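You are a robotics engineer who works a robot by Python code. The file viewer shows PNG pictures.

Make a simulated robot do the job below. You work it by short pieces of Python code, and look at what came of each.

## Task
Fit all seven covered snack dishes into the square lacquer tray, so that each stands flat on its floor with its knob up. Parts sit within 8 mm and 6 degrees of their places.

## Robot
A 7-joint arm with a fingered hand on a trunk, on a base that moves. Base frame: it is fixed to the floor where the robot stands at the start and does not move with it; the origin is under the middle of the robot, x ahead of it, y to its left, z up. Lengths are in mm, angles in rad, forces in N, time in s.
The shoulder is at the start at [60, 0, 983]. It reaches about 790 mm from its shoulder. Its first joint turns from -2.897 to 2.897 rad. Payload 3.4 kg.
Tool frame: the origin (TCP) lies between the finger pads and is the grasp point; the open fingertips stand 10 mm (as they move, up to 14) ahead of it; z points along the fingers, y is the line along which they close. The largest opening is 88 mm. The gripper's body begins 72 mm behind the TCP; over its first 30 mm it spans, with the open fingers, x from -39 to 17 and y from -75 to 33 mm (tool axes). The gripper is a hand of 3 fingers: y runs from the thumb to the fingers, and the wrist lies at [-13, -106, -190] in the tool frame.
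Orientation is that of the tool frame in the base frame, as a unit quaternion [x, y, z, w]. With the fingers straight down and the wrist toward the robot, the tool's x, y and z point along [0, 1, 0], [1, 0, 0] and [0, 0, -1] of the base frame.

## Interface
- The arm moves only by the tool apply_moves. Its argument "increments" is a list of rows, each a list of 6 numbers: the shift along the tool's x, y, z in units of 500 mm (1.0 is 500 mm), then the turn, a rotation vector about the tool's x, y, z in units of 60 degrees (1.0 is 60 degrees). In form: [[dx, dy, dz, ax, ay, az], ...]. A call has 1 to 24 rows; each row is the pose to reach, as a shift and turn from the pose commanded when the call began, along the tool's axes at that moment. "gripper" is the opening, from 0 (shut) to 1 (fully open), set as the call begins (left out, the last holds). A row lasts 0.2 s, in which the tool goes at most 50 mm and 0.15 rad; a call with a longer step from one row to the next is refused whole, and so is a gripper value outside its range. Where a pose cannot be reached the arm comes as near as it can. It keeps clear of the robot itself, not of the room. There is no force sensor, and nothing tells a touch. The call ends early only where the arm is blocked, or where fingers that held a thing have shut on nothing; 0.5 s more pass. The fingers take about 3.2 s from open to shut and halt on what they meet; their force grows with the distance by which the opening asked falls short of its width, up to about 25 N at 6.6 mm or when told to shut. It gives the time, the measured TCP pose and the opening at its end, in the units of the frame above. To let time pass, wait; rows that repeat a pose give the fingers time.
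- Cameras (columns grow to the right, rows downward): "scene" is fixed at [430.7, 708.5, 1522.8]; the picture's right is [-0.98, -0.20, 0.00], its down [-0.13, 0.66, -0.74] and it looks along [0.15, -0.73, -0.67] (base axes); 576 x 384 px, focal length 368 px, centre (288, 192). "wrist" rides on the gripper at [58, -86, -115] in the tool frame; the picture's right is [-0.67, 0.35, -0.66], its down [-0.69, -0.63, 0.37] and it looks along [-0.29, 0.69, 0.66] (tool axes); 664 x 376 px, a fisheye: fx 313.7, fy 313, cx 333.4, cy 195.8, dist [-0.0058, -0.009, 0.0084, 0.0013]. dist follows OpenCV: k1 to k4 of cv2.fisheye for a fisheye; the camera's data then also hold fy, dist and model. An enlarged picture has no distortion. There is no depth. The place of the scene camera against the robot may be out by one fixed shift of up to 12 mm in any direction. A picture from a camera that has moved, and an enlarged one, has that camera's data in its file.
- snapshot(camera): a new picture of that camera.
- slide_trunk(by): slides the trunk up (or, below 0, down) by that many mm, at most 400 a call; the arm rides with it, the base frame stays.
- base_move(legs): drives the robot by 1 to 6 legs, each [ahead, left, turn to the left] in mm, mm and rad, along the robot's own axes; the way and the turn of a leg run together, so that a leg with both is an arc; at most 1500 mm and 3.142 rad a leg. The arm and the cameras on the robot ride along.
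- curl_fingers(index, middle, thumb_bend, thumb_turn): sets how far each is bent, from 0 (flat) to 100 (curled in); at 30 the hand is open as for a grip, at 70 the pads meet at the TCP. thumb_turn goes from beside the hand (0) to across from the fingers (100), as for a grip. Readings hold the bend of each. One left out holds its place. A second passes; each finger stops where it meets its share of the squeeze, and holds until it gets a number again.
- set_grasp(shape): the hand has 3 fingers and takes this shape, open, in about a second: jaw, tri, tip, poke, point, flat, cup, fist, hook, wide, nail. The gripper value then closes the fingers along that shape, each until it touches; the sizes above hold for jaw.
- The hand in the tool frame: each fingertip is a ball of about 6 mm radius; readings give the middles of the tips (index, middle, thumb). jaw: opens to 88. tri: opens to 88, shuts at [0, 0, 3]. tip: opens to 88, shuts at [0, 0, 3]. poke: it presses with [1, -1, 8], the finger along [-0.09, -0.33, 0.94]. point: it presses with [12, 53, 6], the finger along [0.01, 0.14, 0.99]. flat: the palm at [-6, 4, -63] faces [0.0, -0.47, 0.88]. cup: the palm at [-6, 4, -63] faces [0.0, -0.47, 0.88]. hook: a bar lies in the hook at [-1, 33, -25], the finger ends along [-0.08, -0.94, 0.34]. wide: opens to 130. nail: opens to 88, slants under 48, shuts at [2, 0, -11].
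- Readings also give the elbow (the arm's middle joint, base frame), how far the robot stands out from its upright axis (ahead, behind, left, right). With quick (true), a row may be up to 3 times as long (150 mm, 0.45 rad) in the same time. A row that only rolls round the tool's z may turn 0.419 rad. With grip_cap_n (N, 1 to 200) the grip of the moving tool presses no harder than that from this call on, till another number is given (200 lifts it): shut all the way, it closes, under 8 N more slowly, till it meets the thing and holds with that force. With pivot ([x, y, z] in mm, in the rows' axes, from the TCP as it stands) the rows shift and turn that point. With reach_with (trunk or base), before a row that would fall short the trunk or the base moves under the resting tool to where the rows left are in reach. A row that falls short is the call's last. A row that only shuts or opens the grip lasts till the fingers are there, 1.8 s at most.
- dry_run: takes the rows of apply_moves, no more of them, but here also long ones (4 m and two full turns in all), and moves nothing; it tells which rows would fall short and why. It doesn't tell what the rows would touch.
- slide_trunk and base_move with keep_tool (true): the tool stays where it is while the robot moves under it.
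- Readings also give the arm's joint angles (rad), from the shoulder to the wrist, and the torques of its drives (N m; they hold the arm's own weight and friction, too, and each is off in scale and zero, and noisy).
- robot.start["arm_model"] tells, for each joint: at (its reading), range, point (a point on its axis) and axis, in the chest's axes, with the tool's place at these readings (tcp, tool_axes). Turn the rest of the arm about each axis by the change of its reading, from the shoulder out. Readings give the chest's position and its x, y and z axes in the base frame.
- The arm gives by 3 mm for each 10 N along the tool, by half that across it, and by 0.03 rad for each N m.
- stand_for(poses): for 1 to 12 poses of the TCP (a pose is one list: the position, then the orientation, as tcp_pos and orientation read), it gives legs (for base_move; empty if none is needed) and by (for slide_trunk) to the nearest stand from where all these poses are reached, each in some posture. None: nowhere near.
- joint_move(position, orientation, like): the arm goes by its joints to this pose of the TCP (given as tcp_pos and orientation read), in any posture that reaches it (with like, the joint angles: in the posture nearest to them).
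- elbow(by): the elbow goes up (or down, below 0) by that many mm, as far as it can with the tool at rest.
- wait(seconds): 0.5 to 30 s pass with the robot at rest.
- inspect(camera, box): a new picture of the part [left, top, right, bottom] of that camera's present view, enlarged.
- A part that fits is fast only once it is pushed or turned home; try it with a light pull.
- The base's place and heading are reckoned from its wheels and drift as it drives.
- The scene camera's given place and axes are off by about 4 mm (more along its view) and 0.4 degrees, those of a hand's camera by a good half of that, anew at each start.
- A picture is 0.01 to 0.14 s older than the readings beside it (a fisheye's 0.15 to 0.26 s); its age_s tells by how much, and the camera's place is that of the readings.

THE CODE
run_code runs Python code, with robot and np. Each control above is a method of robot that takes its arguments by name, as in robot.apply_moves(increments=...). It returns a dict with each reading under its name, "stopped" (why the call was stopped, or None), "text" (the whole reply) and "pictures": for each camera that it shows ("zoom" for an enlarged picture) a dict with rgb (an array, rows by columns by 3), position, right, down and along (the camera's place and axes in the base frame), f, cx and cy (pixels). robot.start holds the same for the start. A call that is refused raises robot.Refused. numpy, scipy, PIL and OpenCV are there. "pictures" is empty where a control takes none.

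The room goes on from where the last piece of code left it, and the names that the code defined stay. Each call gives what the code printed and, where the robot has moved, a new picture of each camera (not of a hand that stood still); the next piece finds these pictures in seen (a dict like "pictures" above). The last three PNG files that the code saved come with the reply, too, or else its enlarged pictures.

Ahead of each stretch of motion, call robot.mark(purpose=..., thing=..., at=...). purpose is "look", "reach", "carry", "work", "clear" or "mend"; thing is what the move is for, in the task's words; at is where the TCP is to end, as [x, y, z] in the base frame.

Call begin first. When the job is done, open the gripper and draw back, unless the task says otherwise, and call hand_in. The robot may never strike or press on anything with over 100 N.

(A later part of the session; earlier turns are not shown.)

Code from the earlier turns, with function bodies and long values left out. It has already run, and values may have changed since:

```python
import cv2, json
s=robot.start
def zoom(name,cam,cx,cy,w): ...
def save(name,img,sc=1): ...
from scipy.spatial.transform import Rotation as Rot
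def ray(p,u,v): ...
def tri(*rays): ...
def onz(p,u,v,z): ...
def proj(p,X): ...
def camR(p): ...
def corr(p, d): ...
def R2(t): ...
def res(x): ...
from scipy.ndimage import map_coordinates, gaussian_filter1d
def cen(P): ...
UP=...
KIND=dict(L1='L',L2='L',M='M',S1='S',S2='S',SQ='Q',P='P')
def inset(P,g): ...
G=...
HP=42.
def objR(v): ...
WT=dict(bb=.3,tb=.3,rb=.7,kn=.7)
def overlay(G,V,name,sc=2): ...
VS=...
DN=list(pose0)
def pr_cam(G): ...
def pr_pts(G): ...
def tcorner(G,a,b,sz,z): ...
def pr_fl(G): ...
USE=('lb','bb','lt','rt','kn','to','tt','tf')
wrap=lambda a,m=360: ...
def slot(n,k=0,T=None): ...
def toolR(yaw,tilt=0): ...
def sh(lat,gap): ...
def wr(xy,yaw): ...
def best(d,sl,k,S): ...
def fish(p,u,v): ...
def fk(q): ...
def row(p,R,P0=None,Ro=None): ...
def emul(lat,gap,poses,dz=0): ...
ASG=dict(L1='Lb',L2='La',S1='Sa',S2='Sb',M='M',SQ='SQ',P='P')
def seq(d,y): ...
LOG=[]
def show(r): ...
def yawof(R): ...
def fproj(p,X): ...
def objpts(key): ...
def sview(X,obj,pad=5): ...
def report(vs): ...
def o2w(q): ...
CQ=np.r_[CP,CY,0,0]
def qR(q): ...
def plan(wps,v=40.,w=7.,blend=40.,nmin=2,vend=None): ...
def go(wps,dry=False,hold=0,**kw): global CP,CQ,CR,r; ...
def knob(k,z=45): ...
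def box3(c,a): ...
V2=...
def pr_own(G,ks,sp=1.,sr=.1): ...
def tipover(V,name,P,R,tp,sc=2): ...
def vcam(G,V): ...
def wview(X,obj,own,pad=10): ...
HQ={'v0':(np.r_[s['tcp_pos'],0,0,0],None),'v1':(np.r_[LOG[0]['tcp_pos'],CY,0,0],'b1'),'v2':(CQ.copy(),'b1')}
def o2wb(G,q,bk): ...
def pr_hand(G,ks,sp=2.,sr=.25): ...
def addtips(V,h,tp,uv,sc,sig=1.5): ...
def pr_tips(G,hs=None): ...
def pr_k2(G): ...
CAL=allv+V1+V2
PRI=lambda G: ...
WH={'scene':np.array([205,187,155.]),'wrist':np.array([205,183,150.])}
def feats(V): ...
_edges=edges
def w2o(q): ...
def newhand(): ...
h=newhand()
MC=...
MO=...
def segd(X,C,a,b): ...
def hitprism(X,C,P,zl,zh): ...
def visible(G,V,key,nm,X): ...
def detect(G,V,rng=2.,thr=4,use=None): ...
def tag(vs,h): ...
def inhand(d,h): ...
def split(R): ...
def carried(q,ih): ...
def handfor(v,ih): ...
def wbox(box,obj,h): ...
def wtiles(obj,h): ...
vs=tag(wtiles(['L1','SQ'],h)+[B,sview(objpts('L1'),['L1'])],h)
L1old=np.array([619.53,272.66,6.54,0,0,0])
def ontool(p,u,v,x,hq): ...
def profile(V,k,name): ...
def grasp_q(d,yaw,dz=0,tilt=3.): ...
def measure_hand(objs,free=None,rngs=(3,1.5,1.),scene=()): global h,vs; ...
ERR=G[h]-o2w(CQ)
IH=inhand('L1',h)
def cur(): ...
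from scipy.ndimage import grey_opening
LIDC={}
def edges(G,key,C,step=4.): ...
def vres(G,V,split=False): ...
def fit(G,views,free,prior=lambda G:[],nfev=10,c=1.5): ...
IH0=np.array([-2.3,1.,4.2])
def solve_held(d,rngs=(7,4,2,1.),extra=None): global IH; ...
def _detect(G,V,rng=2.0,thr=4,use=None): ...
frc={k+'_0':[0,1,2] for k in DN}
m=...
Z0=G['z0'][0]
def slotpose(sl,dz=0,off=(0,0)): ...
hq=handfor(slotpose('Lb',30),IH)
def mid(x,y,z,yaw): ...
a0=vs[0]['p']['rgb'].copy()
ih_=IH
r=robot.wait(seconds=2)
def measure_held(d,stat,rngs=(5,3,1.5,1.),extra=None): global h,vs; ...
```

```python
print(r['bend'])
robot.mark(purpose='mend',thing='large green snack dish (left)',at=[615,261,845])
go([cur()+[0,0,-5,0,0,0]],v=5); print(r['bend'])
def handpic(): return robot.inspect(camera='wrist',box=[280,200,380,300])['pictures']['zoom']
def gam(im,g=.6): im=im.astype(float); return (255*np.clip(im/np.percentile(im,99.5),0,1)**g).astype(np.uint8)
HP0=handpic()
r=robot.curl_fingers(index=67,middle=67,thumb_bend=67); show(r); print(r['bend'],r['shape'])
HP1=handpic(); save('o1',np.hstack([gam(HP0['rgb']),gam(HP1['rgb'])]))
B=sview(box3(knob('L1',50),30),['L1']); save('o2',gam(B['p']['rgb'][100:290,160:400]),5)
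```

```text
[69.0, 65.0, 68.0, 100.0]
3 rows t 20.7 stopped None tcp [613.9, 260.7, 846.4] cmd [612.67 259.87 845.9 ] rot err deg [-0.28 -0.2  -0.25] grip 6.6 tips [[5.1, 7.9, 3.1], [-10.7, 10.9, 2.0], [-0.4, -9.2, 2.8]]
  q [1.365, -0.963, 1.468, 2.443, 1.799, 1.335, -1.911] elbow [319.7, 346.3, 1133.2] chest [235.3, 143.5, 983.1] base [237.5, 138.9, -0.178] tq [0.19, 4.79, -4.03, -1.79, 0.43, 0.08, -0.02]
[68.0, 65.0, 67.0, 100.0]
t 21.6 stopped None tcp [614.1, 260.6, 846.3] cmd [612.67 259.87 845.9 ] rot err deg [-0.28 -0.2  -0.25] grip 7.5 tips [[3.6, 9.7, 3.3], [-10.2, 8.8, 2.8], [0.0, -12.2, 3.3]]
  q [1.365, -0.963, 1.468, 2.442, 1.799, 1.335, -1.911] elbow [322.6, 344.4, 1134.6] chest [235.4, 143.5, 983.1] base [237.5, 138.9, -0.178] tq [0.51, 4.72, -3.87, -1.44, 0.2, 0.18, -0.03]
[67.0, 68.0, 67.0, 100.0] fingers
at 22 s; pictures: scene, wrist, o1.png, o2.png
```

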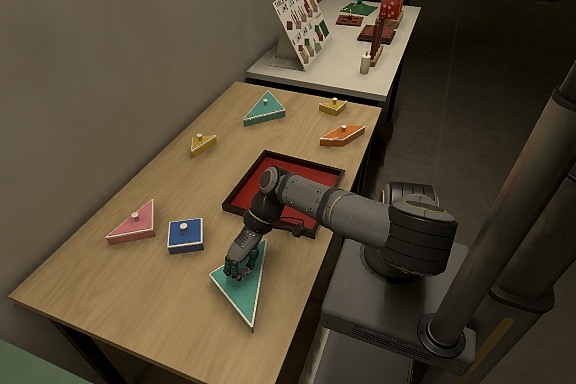

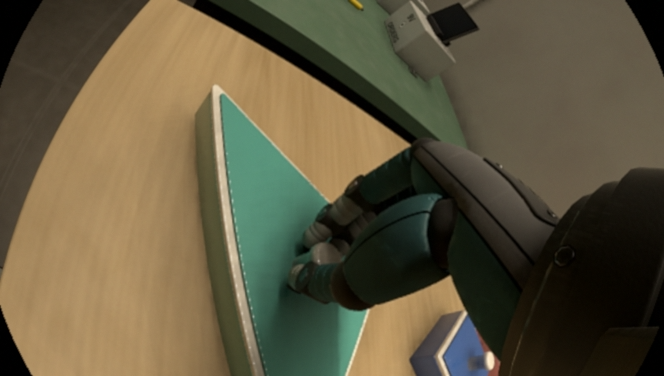

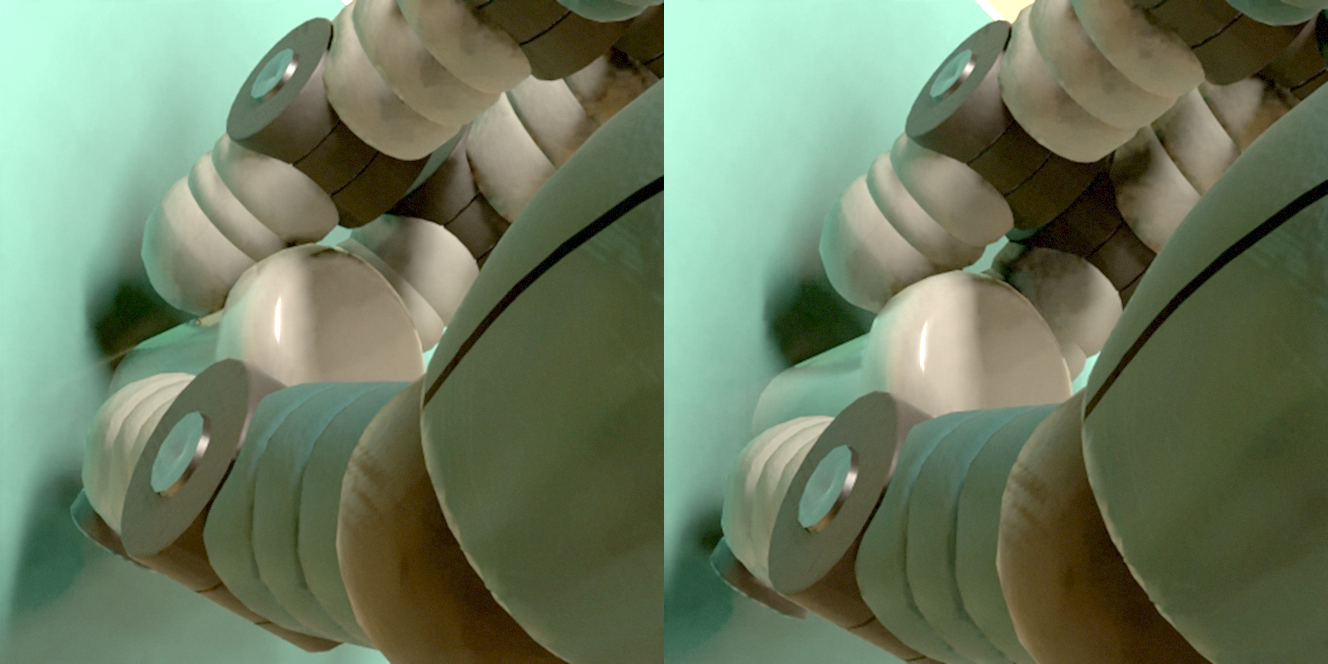

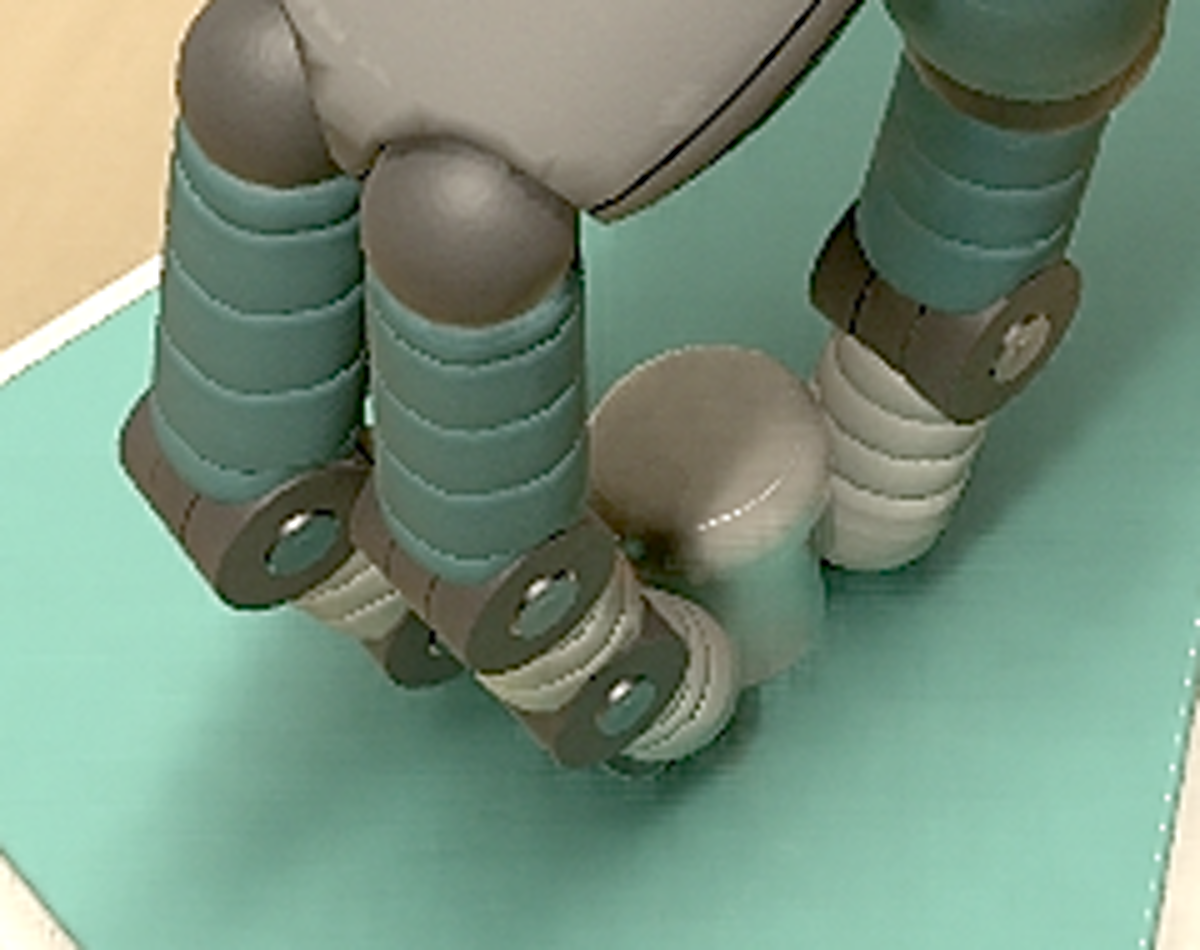

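```python
G['L1']=np.array([616.,259.5,6.5,0,0,0]); e=measure_hand(['L1','SQ'],{'L1':[0,1,2]},rngs=(6,3,1.5,1),scene=['L1']); print(G['L1']); IH=inhand('L1',h); print(IH[0]); IH0=np.array([-2.5,-.5,4.])
robot.mark(purpose='carry',thing='large green snack dish (left)',at=[599,23,854])
go([cur()+[0,0,6,0,0,0]],v=5); print(r['bend'])
measure_held('L1',['SQ']); HP2=handpic(); ih_=IH
r=robot.wait(seconds=2); show(r)
measure_held('L1',['SQ']); print(IH[0]-ih_[0],np.degrees(Rot.from_matrix(IH[1]@ih_[1].T).as_rotvec())); HP3=handpic()
save('o1',np.hstack([gam(p['rgb']) for p in(HP1,HP2,HP3)])); overlay(G,vs[5],'o2')
```

```text
fit 0.56 hand err [ 2.04  1.01 -1.17 -0.12 -0.39 -0.17] sd [0.12 0.19 0.12 0.07 0.13 0.08]
[616.94 258.67   6.32   0.     0.     0.  ]
[-3.58 -2.33  3.32]
4 rows t 22.9 stopped None tcp [615.2, 257.7, 851.0] cmd [612.67 259.87 851.9 ] rot err deg [-0.46 -0.02 -0.25] grip 4.6 tips [[5.8, 9.5, 2.7], [-8.5, 12.1, 2.4], [0.1, -8.8, 2.6]]
  q [1.356, -0.96, 1.447, 2.44, 1.782, 1.34, -1.899] elbow [322.3, 344.6, 1137.2] chest [235.6, 143.5, 983.1] base [237.5, 138.9, -0.178] tq [-0.17, 5.6, -5.24, -2.8, 0.67, 0.41, 0.07]
[67.0, 64.0, 67.0, 100.0]
fit 0.55 L1 [617.69 263.15   9.15   7.53  -1.07   3.06] pred [615.67 257.89   6.45   7.25   0.38   0.17] sd [0.09 0.19 0.04 0.34 0.21 0.15] 
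 hand err [ 1.92  1.65 -0.49 -0.7   0.36  0.45] sd [0.22 0.31 0.41 0.09 0.15 0.12] inhand [-1.93  1.28  2.6 ] corner z [ 3.22  8.6  10.95]
t 24.9 stopped None tcp [615.2, 257.8, 851.1] cmd [612.67 259.87 851.9 ] rot err deg [-0.46 -0.02 -0.25] grip 6.3 tips [[3.6, 10.0, 2.5], [-10.6, 8.5, 2.9], [-0.2, -12.8, 3.0]]
  q [1.356, -0.96, 1.447, 2.44, 1.78, 1.34, -1.899] elbow [322.3, 344.6, 1137.2] chest [235.6, 143.5, 983.1] base [237.5, 138.9, -0.178] tq [0.11, 5.12, -5.04, -2.61, 0.77, 0.35, 0.03]
fit 0.46 L1 [616.93 259.47   5.64   4.9   -0.84   0.74] pred [616.56 261.72   9.82   8.16  -1.49   2.57] sd [0.09 0.18 0.04 0.32 0.11 0.1 ] 
 hand err [ 1.49 -0.14 -1.3   0.06 -0.04  0.12] sd [0.16 0.24 0.37 0.07 0.14 0.11] inhand [-2.83 -0.52  4.35] corner z [3.78 3.91 7.03]
[-0.9  -1.8   1.75] [-1.7  -1.46  4.17]
at 25 s; pictures: scene, wrist, o1.png, o2.png
```

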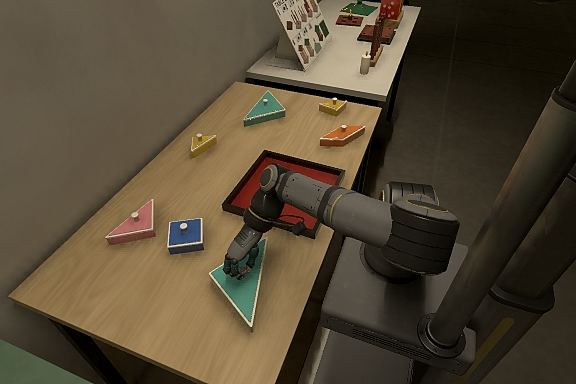

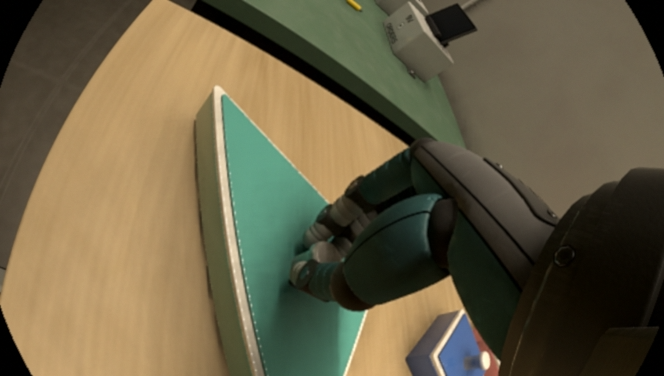

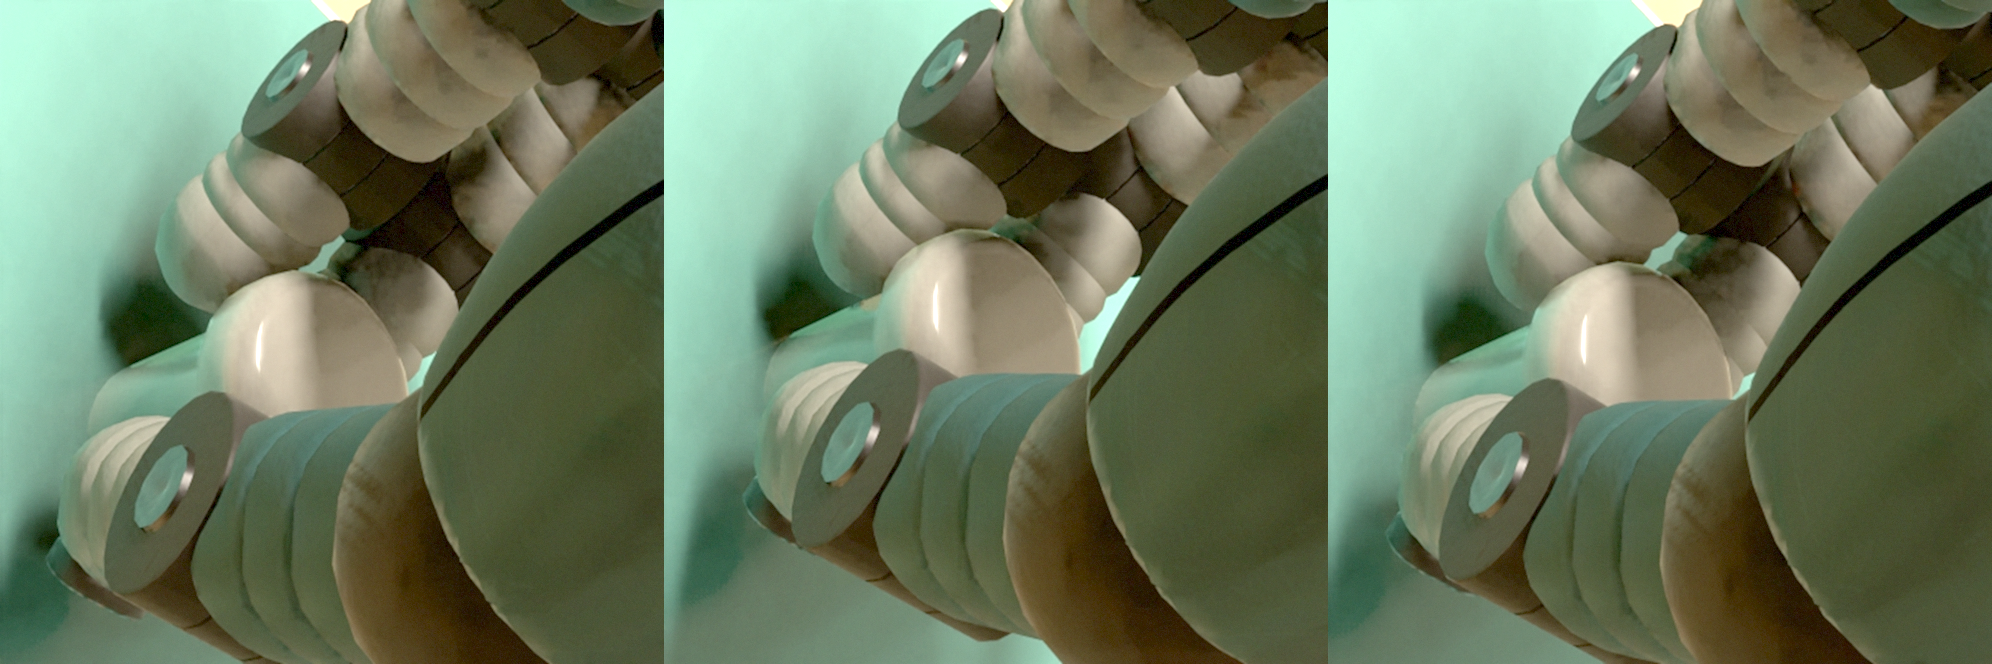

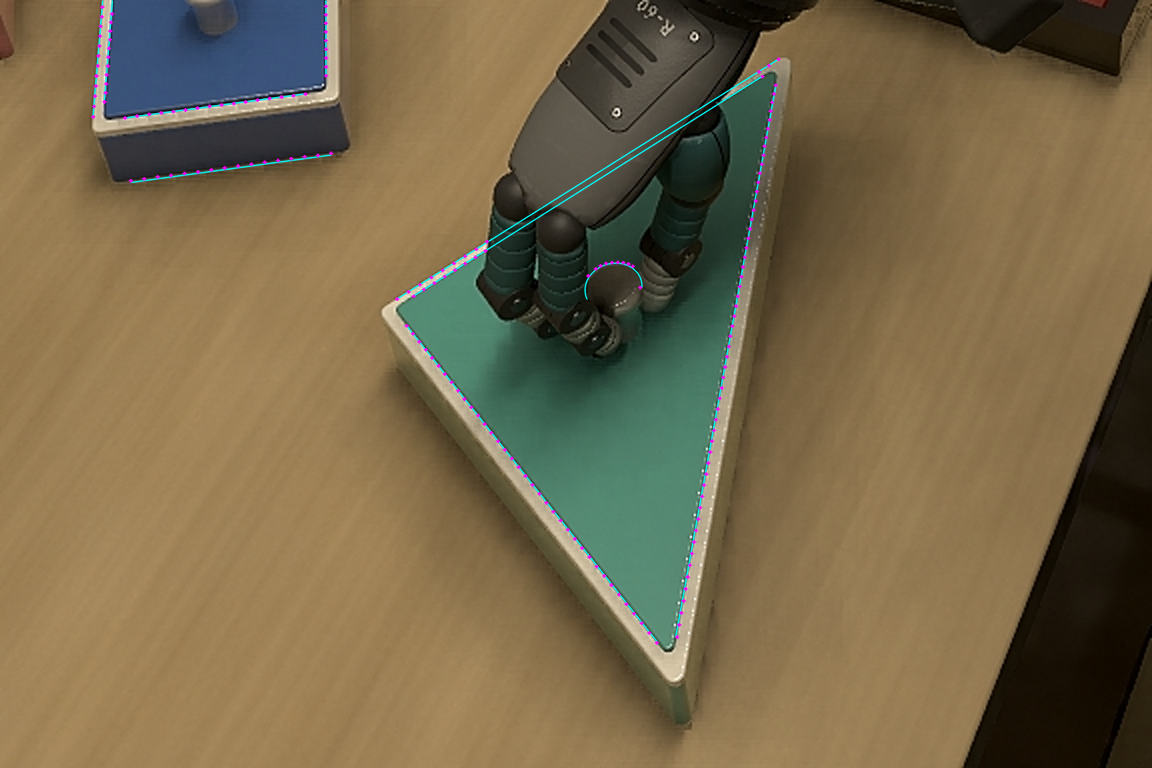

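```python
def track(n,dt=.5,d='L1'):
    global r
    ims=[]
    for i in range(n):
        r=robot.wait(seconds=dt); p=handpic(); ims.append(cv2.resize(gam(p['rgb']),None,fx=.5,fy=.5,interpolation=cv2.INTER_AREA))
        print(r['t'],r['bend'],r['fingertips'],r['grip_width'],end=' ')
        import io,contextlib
        with contextlib.redirect_stdout(io.StringIO()): measure_held(d,['SQ'])
        print(G[d],IH[0])
    ims+= [ims[0]*0]*(-len(ims)%4)
    save('o1',np.vstack([np.hstack(ims[i:i+4]) for i in range(0,len(ims),4)]))
track(4)
```

```text
25.4 [66.0, 67.0, 66.0, 100.0] [[3.6, 10.0, 2.5], [-10.6, 8.5, 2.9], [-0.2, -12.8, 3.0]] 6.3 [616.82 259.68   5.65   5.13  -0.7    0.72] [-3.22 -0.98  4.29]
25.9 [66.0, 67.0, 66.0, 100.0] [[3.6, 10.0, 2.5], [-10.6, 8.5, 2.9], [-0.2, -12.8, 3.0]] 6.3 [616.76 259.77   5.65   5.13  -0.49   0.76] [-3.51 -1.24  4.32]
26.4 [66.0, 67.0, 66.0, 100.0] [[3.6, 10.0, 2.5], [-10.6, 8.5, 2.9], [-0.2, -12.8, 3.0]] 6.3 [616.79 259.72   5.64   5.12  -0.53   0.77] [-3.37 -1.09  4.33]
26.9 [66.0, 67.0, 66.0, 100.0] [[3.6, 10.0, 2.5], [-10.6, 8.5, 2.9], [-0.2, -12.8, 3.0]] 6.3 [616.86 259.58   5.64   4.9   -0.65   0.75] [-3.18 -0.9   4.33]
at 27 s; pictures: scene, wrist, o1.png
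```

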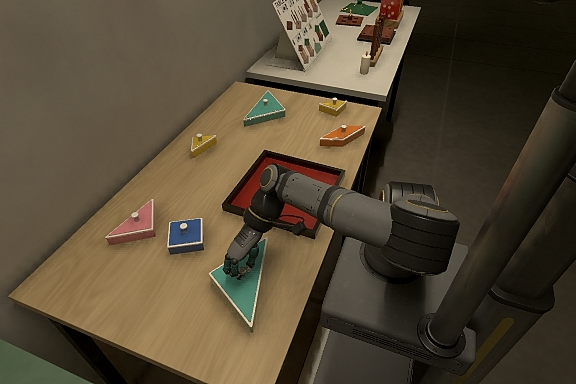

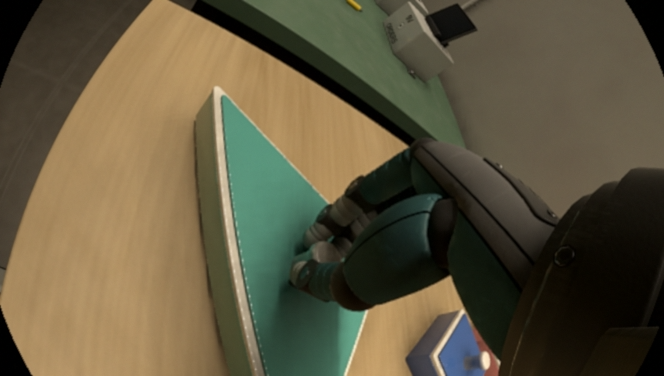

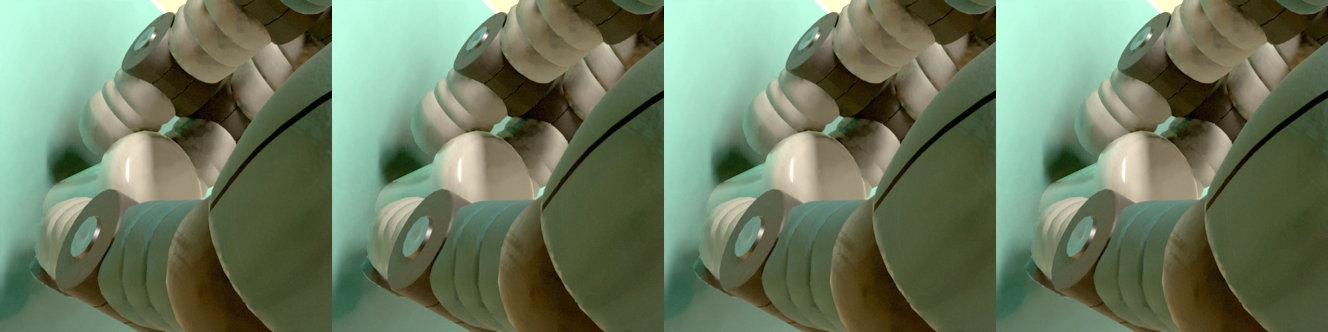

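```python
for l in LOG[-6:]: print(l['t'],l['shape'],l['bend'],l['grip_width'],l['fingertips'])
print(LOG[-3]['text']);print(LOG[-2]['text'])
```

```text
17.4 jaw [68.0, 65.0, 67.0, 100.0] 7.4 [[4.7, 9.2, 3.4], [-10.7, 11.1, 3.0], [0.0, -9.6, 2.2]]
19.4 jaw [69.0, 65.0, 68.0, 100.0] 6.5 [[5.1, 7.9, 3.1], [-9.0, 12.1, 3.5], [-0.6, -9.1, 2.6]]
20.7 jaw [68.0, 65.0, 67.0, 100.0] 6.6 [[5.1, 7.9, 3.1], [-10.7, 10.9, 2.0], [-0.4, -9.2, 2.8]]
21.6 fingers [67.0, 68.0, 67.0, 100.0] 7.5 [[3.6, 9.7, 3.3], [-10.2, 8.8, 2.8], [0.0, -12.2, 3.3]]
22.9 fingers [67.0, 64.0, 67.0, 100.0] 4.6 [[5.8, 9.5, 2.7], [-8.5, 12.1, 2.4], [0.1, -8.8, 2.6]]
24.9 fingers [66.0, 67.0, 66.0, 100.0] 6.3 [[3.6, 10.0, 2.5], [-10.6, 8.5, 2.9], [-0.2, -12.8, 3.0]]
t: 21.6
tcp_pos: [614.1, 260.6, 846.3]
orientation: [0.329, 0.944, 0.023, 0.011]
grip_width: 7.5
shape: fingers
bend: [67.0, 68.0, 67.0, 100.0]
fingertips: [[3.6, 9.7, 3.3], [-10.2, 8.8, 2.8], [0.0, -12.2, 3.3]]
joint angles: [1.365, -0.963, 1.468, 2.442, 1.799, 1.335, -1.911]
joint torques: [0.51, 4.72, -3.87, -1.44, 0.2, 0.18, -0.03]
elbow: [322.6, 344.4, 1134.6]
trunk travel left (down, up): [-457.0, 133.0]
robot x, y, heading: [237.5, 138.9, -0.178]
stands out: [387.0, 276.0, 293.0, 278.0]
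chest position: [235.4, 143.5, 983.1]
chest axes: [[0.9841, -0.1775, 0.0006], [0.1775, 0.9841, -0.0011], [-0.0004, 0.0011, 1.0]]
t: 22.9
tcp_pos: [615.2, 257.7, 851.0]
orientation: [0.329, 0.944, 0.021, 0.01]
grip_width: 4.6
shape: fingers
bend: [67.0, 64.0, 67.0, 100.0]
fingertips: [[5.8, 9.5, 2.7], [-8.5, 12.1, 2.4], [0.1, -8.8, 2.6]]
joint angles: [1.356, -0.96, 1.447, 2.44, 1.782, 1.34, -1.899]
joint torques: [-0.17, 5.6, -5.24, -2.8, 0.67, 0.41, 0.07]
elbow: [322.3, 344.6, 1137.2]
joints allow a turn about the tool's z of: [0.349, -1.92]
trunk travel left (down, up): [-457.0, 133.0]
robot x, y, heading: [237.5, 138.9, -0.178]
stands out: [387.0, 276.0, 292.0, 278.0]
chest position: [235.6, 143.5, 983.1]
chest axes: [[0.9841, -0.1775, 0.0004], [0.1775, 0.9841, -0.0011], [-0.0002, 0.0012, 1.0]]
at 27 s; pictures: none, as the robot has not moved
```

```python
def outline(d,v,n=12):
    P=inset(UP[KIND[d]]*240,.9)[0]; Q=np.concatenate([a+(b-a)*np.linspace(0,1,n,endpoint=False)[:,None] for a,b in zip(P,np.roll(P,-1,0))]); Q=np.r_[Q,Q*.66,Q*.33]
    return (np.c_[Q,np.zeros(len(Q))]-[0,0,HP])@objR(v).T+[v[0],v[1],Z0+v[3]+HP]
def poly(d,v=None,g=.9): v=G[d] if v is None else v; return inset(UP[KIND[d]]*240,g)[0]@R2(np.radians(v[2])).T+v[:2]
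def dprism(X,P,zt):
    N=inset(P,0)[2]; a=(X[:,:2]@N.T-(N*P).sum(1)).max(1); b=X[:,2]-zt
    return np.where((a>0)&(b>0),np.hypot(a,b),np.maximum(a,b)).min()
def walls():
    t=G['T']; return [np.array([(133,121.1),(133,133),(-133,133),(-133,121.1)])@R2(np.radians(t[2]+90*i)).T+t[:2] for i in range(4)]
def clearance(d,wps,**pk):
    Q=np.r_[[CQ],plan(wps,**pk)]; out=[]
    for a,b in zip(Q,Q[1:]):
        c=[]
        for f in(.5,1):
            X=outline(d,carried(o2w(a+(b-a)*f)+ERR,IH))
            for k in DN:
                if k!=d: c+=[(dprism(X,poly(k),Z0+G[k][3]+32.5),k),(dprism(X,np.array([(9,9),(-9,9),(-9,-9),(9,-9)])+G[k][:2],Z0+G[k][3]+54),'k'+k)]
            c+=[(dprism(X,w,Z0+26),'T') for w in walls()]
        out.append(min(c))
    print(' '.join(f'{k}:{a:.0f}' for a,k in out)); return min(out)[0]
ERR=G[h]-o2w(CQ); ERR[3:]=0; print(ERR)
def at(x,y,yaw,dz): return handfor(np.array([x,y,yaw,dz,0,0.]),IH)
hq=handfor(slotpose('Lb',30),IH)
wps=[at(620,256,5,46),at(645,140,-45,50),handfor(slotpose('Lb',40),IH)+[3,5,0,4,0,0],hq]; pk=dict(v=30,w=6,blend=50)
if clearance('L1',wps,**pk)>10:
    robot.mark(purpose='carry',thing='large green snack dish (left)',at=[float(hq[0]),float(hq[1]),float(hq[2]-30)])
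    go(wps,**pk); print(r['bend'])
    if not r['stopped']:
        measure_held('L1',['T'],rngs=(8,5,3,1.5,1)); report(vs); print('target',slotpose('Lb',30)); overlay(G,vs[5],'o2'); overlay(G,vs[0],'o1',1.5)
```

```text
[ 1.38  0.49 -1.3   0.    0.    0.  ]
T:58 T:57 T:51 T:42 SQ:33 T:29 T:26 T:24 T:24 T:24 T:24 T:24 T:23 T:23 T:23 T:22 T:22 T:22 T:21 T:19 T:15 T:12
22 rows t 32.0 stopped None tcp [600.5, 23.7, 887.8] cmd [599.52  21.97 884.82] rot err deg [-0.3  -0.12 -0.39] grip 6.3 tips [[3.6, 10.0, 2.5], [-10.6, 8.5, 2.9], [-0.2, -12.8, 3.0]]
  q [1.449, -1.176, 1.23, 2.517, 1.127, 0.723, -0.091] elbow [339.8, 365.3, 1093.6] chest [235.5, 143.7, 982.0] base [237.5, 138.9, -0.178] tq [-0.05, 3.66, -5.04, -3.05, 0.07, -0.76, 0.04]
[66.0, 67.0, 66.0, 100.0]
fit 0.17 L1 [ 597.19   23.05 -101.48   40.09   -0.58   -0.17] pred [ 599.3    22.81 -101.55   37.81   -0.     -0.  ] sd [0.38 0.26 0.27 0.22 0.18 0.31] 
 hand err [ 0.16  0.22  0.87 -0.07 -0.27 -0.08] sd [0.21 0.18 0.22 0.05 0.07 0.07] inhand [-3.63 -1.83  4.16] corner z [40.83 40.31 39.15]
wrist L1.lt0:0.03(23) L1.lb1:-0.00(20) T.to3:-0.01(17) T.tf3:0.01(13)
wrist L1.lb1:0.17(22)
wrist L1.lt2:-0.05(12) L1.rt2:0.05(11) T.tf1:0.03(6) T.to2:-0.03(13) T.tf2:0.02(11)
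wrist L1.lt0:-0.02(9) T.to3:0.01(24) T.tf3:0.02(20)
wrist L1.lb1:-0.07(5)
scene L1.lt0:0.01(10) L1.lb1:-0.00(44) T.tt0:-0.01(40) T.to3:0.05(21) T.tf3:0.05(15)
scene L1.lt0:0.01(8) L1.lb1:0.00(38) T.tt0:0.00(8) T.to3:0.05(29) T.tf3:0.06(19)
scene L1.lt0:-0.01(10) L1.lb1:0.01(33) T.tt0:-0.01(30) T.to3:0.05(29) T.tf3:0.06(21)
scene L1.lb1:-0.01(28) T.tt0:-0.02(27)
target [ 599.3    22.81 -101.55   37.81    0.      0.  ]
at 32 s; pictures: scene, wrist, o2.png, o1.png
```

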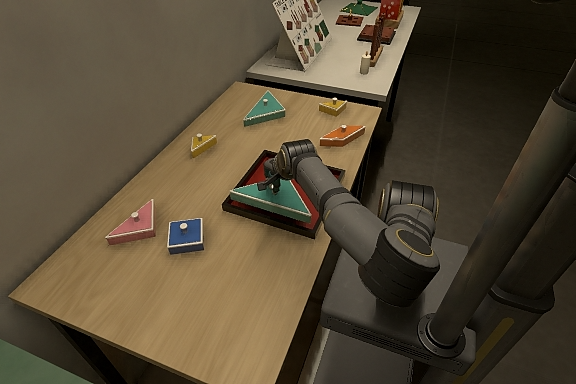

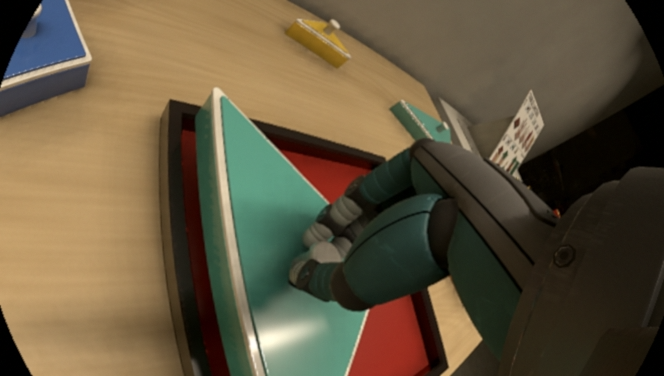

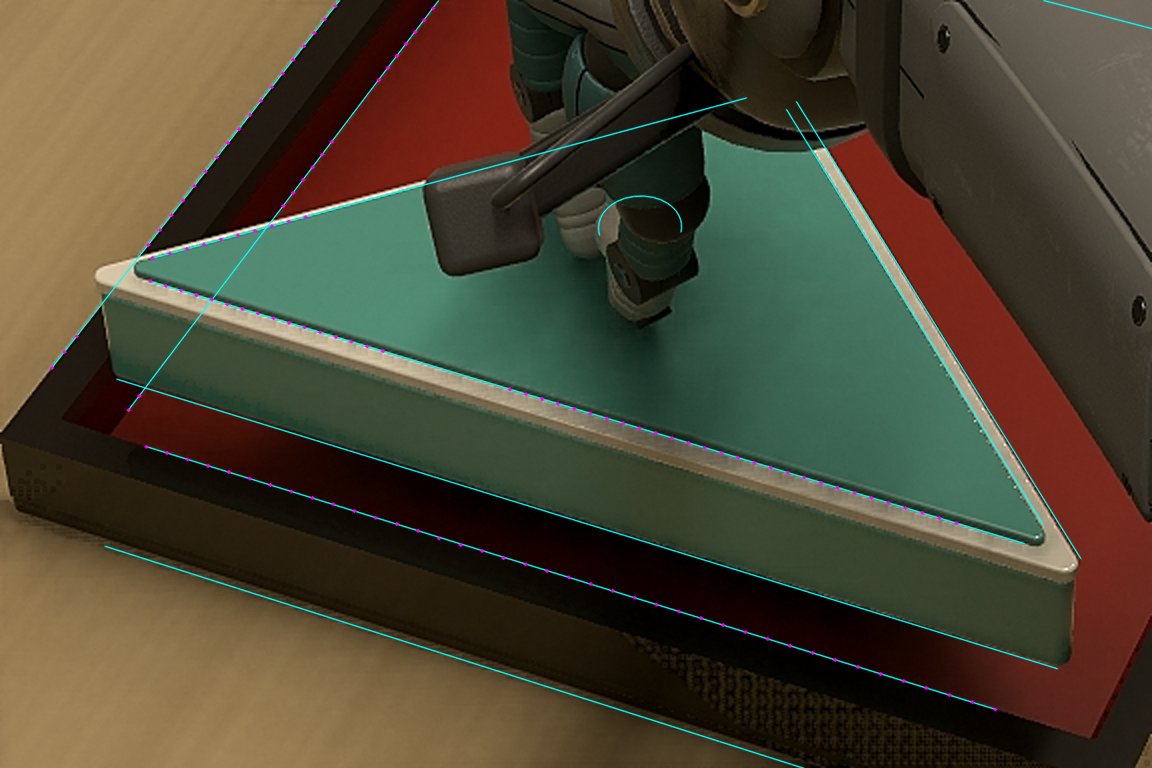

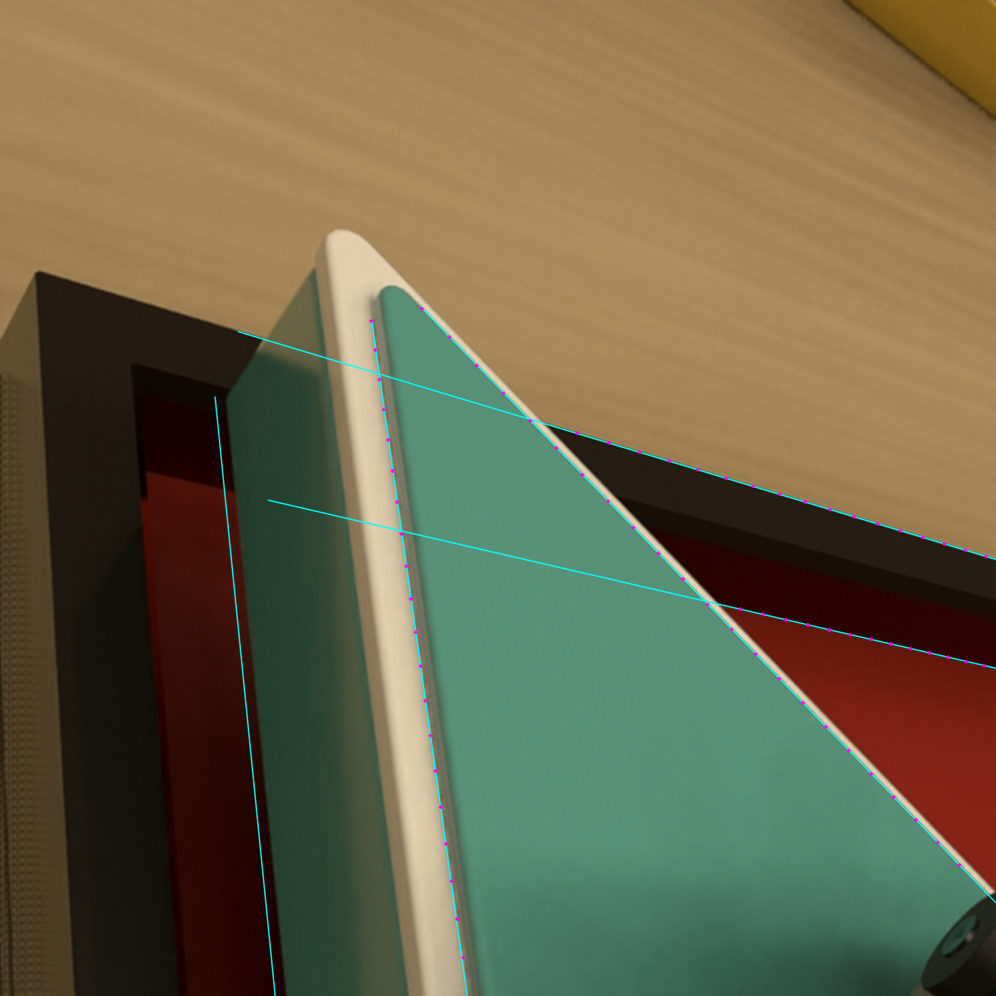

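```python
def visible(G,V,key,nm,X):
    p=vcam(G,V); C=p['position']; ok=np.ones(len(X),bool); z0=G['z0'][0]
    for k in V.get('live',[]):
        v=G[k]; R=objR(v); c=np.array([v[0],v[1],z0+v[3]+HP]); Xl=(X-c)@R+[0,0,HP]; Cl=(C-c)@R+[0,0,HP]
        if k!=key:
            U=UP[KIND[k.split('_')[0]]]*240
            ok&=~hitprism(Xl,Cl,inset(U,.7)[0],-1,29.5)&~hitprism(Xl,Cl,inset(U,4.3)[0],0,32.7)
        if not(k==key and nm=='kn'): ok&=segd(Xl,Cl,np.array([0,0,36.]),np.array([0,0,51.]))>10.5
    if V.get('live'):
        t=G['T']
        for i in range(4):
            if key[0]=='T' and (nm[:2]!='tf' or int(nm[2])==i): continue
            ok&=~hitprism(X,C,np.array([(133,121),(133,134),(-133,134),(-133,121)])@R2(np.radians(t[2]+90*i)).T+t[:2],z0,z0+26.5)
    if 'hand' in V:
        h,tp,el_,sh_=V['hand']; tp=np.array(tp)
        if V['cam']=='wrist':
            u=fproj(vcam(G,dict(p=s['pictures']['wrist'],cam='wrist',own=h)),X); M_=MC if tp[0][1]<16 else MO
            ok&=np.array([cv2.pointPolygonTest(M_,(float(a),float(b)),False)<0 for a,b in u])
        else:
            W=lambda a:G[h][:3]+qR(G[h])@np.array(a,float)
            caps=[(tp[2],tp[2]+[0,-10,-20],9),(tp[2]+[0,-12,-25],(-2,-28,-75),13),((-3,12,-76),(-10,-40,-120),21),((-10,-60,-145),(-13,-106,-190),40),((62,-96,-125),(62,-96,-126),21),((-10,-62,-145),(62,-96,-130),10)]
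            for t in tp[:2]: caps+=[(t,t+[0,16,-30],8),(t+[0,16,-30],(t[0],22,-68),10)]
            for a,b,rr in caps: ok&=segd(X,C,W(a),W(b))>rr
            ok&=(segd(X,C,W((-13,-106,-190)),np.array(el_))>40)&(segd(X,C,np.array(sh_),np.array(el_))>50)
    return ok
IH0=np.array([-3.2,-1.2,4.2])
e=solve_held('L1',(2,1,1)); report(vs); ERR=e.copy()
hq=handfor(slotpose('Lb',-.7,(0,.3)),IH); wps=[handfor(slotpose('Lb',21,(0,-1)),IH),hq]; print(cur(),hq)
clearance('L1',wps,v=8,blend=5); go(wps,dry=True,v=8,blend=5)
```

```text
fit 0.16 L1 [ 597.71   22.89 -101.96   40.04   -0.51    0.37] pred [ 597.19   23.05 -101.48   40.09   -0.58   -0.17] sd [0.1  0.21 0.07 0.2  0.11 0.1 ] 
 hand err [-0.04  0.05  0.64 -0.11 -0.36 -0.17] sd [0.16 0.14 0.16 0.04 0.05 0.05] inhand [-3.03 -1.42  4.01] corner z [40.84 39.13 40.17]
wrist L1.lt0:-0.00(23) L1.lb1:-0.02(21) T.to3:-0.00(17) T.tf3:0.02(13)
wrist L1.lb1:0.18(22)
wrist L1.lt2:-0.06(12) L1.rt2:0.08(11) T.tf1:0.02(6) T.to2:-0.03(13) T.tf2:0.01(11)
wrist L1.lt0:-0.03(9) T.to3:0.01(24) T.tf3:0.02(21)
wrist L1.lb1:-0.11(5)
scene L1.lt0:0.02(14) L1.lb1:0.01(55) L1.lt2:0.02(34) L1.rt2:-0.02(34) T.tt0:-0.01(40) T.to3:0.05(21) T.tf3:0.05(20)
scene L1.lt0:0.03(12) L1.lb1:0.01(45) L1.lt2:0.03(31) L1.rt2:-0.03(30) T.tt0:0.00(8) T.to3:0.05(29) T.tf3:0.06(26)
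scene L1.lt0:0.02(14) L1.lb1:0.02(40) T.tt0:-0.01(30) T.to3:0.05(29) T.tf3:0.06(28)
scene L1.lb1:-0.00(38) L1.lt2:0.02(33) L1.rt2:-0.02(34) T.tt0:-0.02(27)
[600.85  23.69 885.46 -55.46  -3.69  -2.26] [602.47  23.89 852.56 -55.08  -3.15  -2.65]
T:11 T:7 T:2 T:2 T:1 T:1 T:1
7 every row is in reach
fingertips at the last pose, as now bent (base frame): [[610.0, 15.0, 851.0], [598.0, 8.0, 851.0], [595.0, 31.0, 849.0]]
at 32 s; pictures: scene, wrist
```

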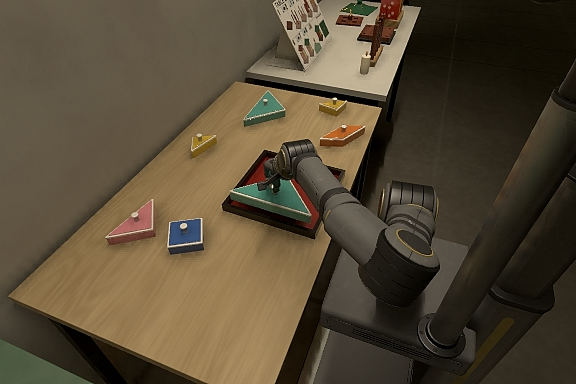

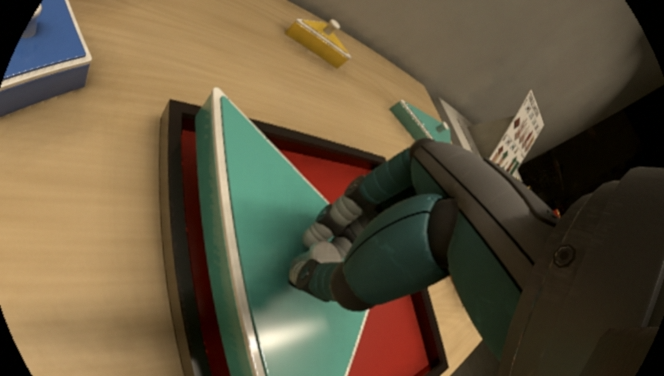

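```python
hq=handfor(slotpose('Lb',-.3,(0,.3)),IH); wps=[handfor(slotpose('Lb',21,(0,-1)),IH),hq]
go(wps,v=8,blend=5)
e=measure_held('L1',['T'],rngs=(3,1.5,1,1))
def intray(d):
    t=slot(ASG[d]); v=G[d]; o=R2(-np.radians(G['T'][2]))@(v[:2]-t[:2]); return np.r_[o,wrap(v[2]-t[2],{'SQ':90,'P':180}.get(d,360)),v[3]-G['Tf'][0],v[4:]]
print('off',intray('L1')); report(vs); overlay(G,vs[5],'o2')
```

```text
7 rows t 33.7 stopped None tcp [600.9, 23.0, 855.0] cmd [601.14  22.16 852.32] rot err deg [-0.25 -0.04 -0.19] grip 6.6 tips [[3.6, 10.0, 2.5], [-10.6, 8.5, 2.9], [-0.3, -11.0, 3.5]]
  q [1.466, -1.103, 1.354, 2.557, 1.243, 0.586, -0.152] elbow [344.7, 356.3, 1110.8] chest [235.3, 143.7, 982.1] base [237.5, 138.9, -0.178] tq [0.33, 4.55, -3.94, -1.79, 0.14, -0.54, -0.01]
fit 0.15 L1 [ 598.17   22.23 -101.45    8.87    0.02   -0.06] pred [ 599.36   23.1  -101.55    7.51   -0.      0.  ] sd [0.1  0.2  0.07 0.2  0.1  0.1 ] 
 hand err [-0.89 -0.77  2.13 -0.19 -0.23 -0.26] sd [0.15 0.13 0.15 0.04 0.05 0.05] inhand [-3.35 -1.58  4.12] corner z [8.82 8.99 8.78]
off [-1.   -0.79  0.1   1.05  0.02 -0.06]
wrist L1.lt0:-0.00(23) L1.lb1:-0.01(20) T.to3:-0.01(20) T.tf3:0.05(17)
wrist L1.lb1:0.15(22)
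wrist L1.lt2:-0.05(12) L1.rt2:0.07(11) T.tf1:0.03(5) T.tf2:-0.02(13)
wrist L1.lt0:-0.02(9) T.to3:-0.04(28) T.tf3:0.03(25)
wrist L1.lb1:-0.06(5)
scene L1.lt0:-0.00(15) L1.rt0:0.02(16) L1.lb1:0.01(55) L1.lt2:0.02(33) L1.rt2:-0.03(32) T.to3:0.04(18) T.tf3:0.06(19)
scene L1.lt0:-0.01(14) L1.rt0:0.03(12) L1.lb1:0.00(46) L1.lt2:0.01(30) L1.rt2:-0.04(28) T.to3:0.05(27) T.tf3:0.06(35)
scene L1.lt0:-0.01(15) L1.rt0:0.02(16) L1.lb1:0.01(41) T.to3:0.05(26) T.tf3:0.06(28)
scene L1.lb1:0.00(39) L1.lt2:0.02(33) L1.rt2:-0.03(32)
at 34 s; pictures: scene, wrist, o2.png
```

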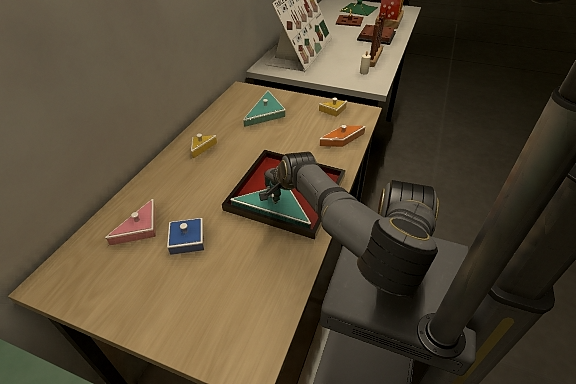

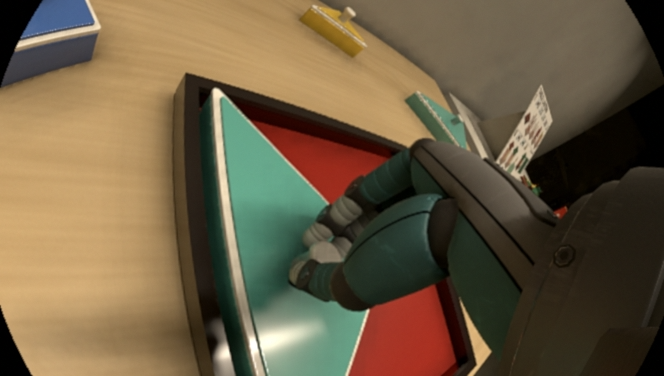

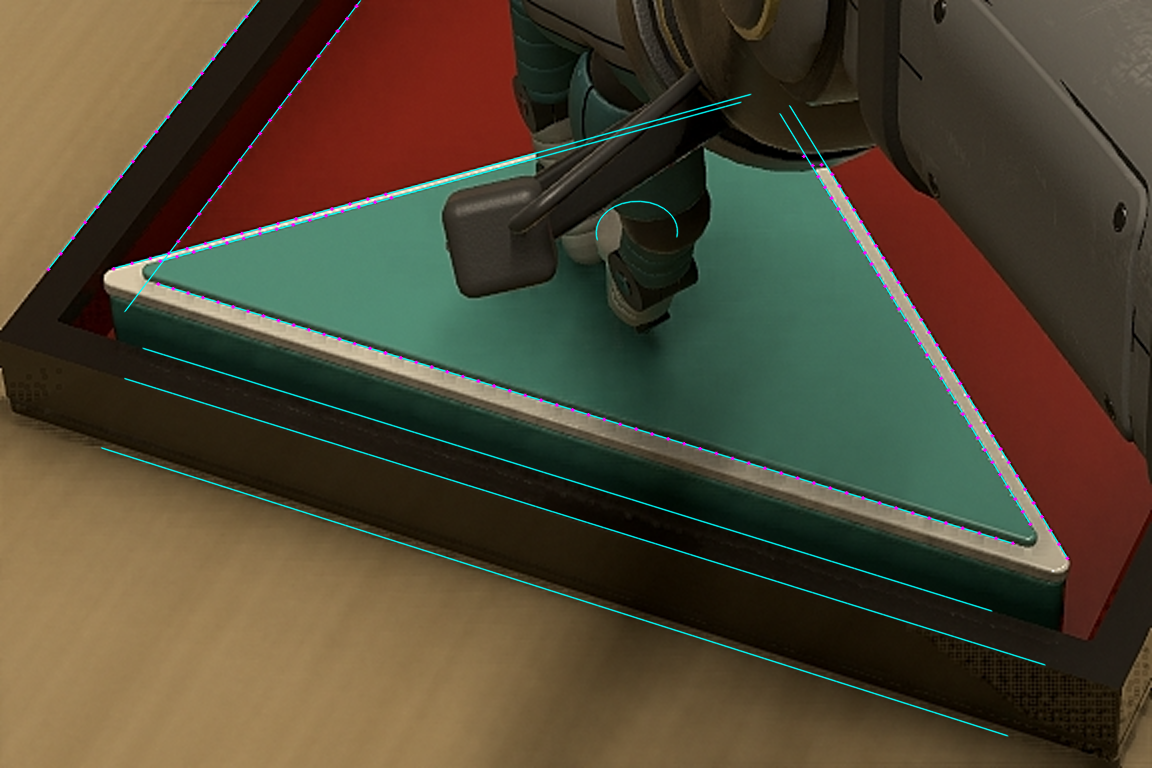

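```python
FL=8.0
def solve_floor(d,rngs=(1.5,1),extra=None):
    G[d][3:]=[FL,0,0]; fr={h:None,d:[0,1,2]}; fr.update(extra or {})
    for rng in rngs:
        for V in vs: detect(G,V,rng,use=USE)
        m,SD=fit(G,vs,fr,lambda G:list((G[h]-o2w(CQ)-ERR)/[1,1,1,.2,.2,.2]))
    print('floor fit',round(m,2),'off',intray(d),'hand err',G[h]-o2w(CQ),inhand(d,h)[0])
solve_floor('L1'); report(vs); overlay(G,vs[1],'o1',1.5); overlay(G,vs[2],'o2',1.5)
```

```text
floor fit 0.3 off [-0.58 -1.65  0.06  0.19  0.    0.  ] hand err [-0.93 -1.17  1.55 -0.32 -0.43 -0.38] [-3.43 -1.02  4.44]
wrist L1.lt0:-0.12(23) L1.lb1:-0.08(20) T.to3:0.04(20) T.tf3:0.06(17)
wrist L1.lb1:-0.04(22)
wrist L1.lt2:-0.08(12) L1.rt2:0.03(11) T.tf1:0.10(5) T.tf2:-0.02(13)
wrist L1.lt0:-0.10(9) T.to3:-0.04(28) T.tf3:0.03(25)
wrist L1.lb1:-0.05(5)
scene L1.lt0:-0.04(15) L1.rt0:-0.01(16) L1.lb1:-0.07(55) L1.lt2:-0.01(33) L1.rt2:-0.07(32) T.to3:0.04(18) T.tf3:0.06(19)
scene L1.lt0:-0.03(14) L1.rt0:-0.01(13) L1.lb1:-0.06(47) L1.lt2:-0.01(30) L1.rt2:-0.08(28) T.to2:-0.02(3) T.to3:0.05(27) T.tf3:0.06(35)
scene L1.lt0:-0.03(15) L1.rt0:-0.01(16) L1.lb1:-0.06(41) T.to3:0.05(26) T.tf3:0.06(28)
scene L1.lb1:-0.07(39) L1.lt2:-0.00(33) L1.rt2:-0.07(32)
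at 34 s; pictures: o1.png, o2.png
```

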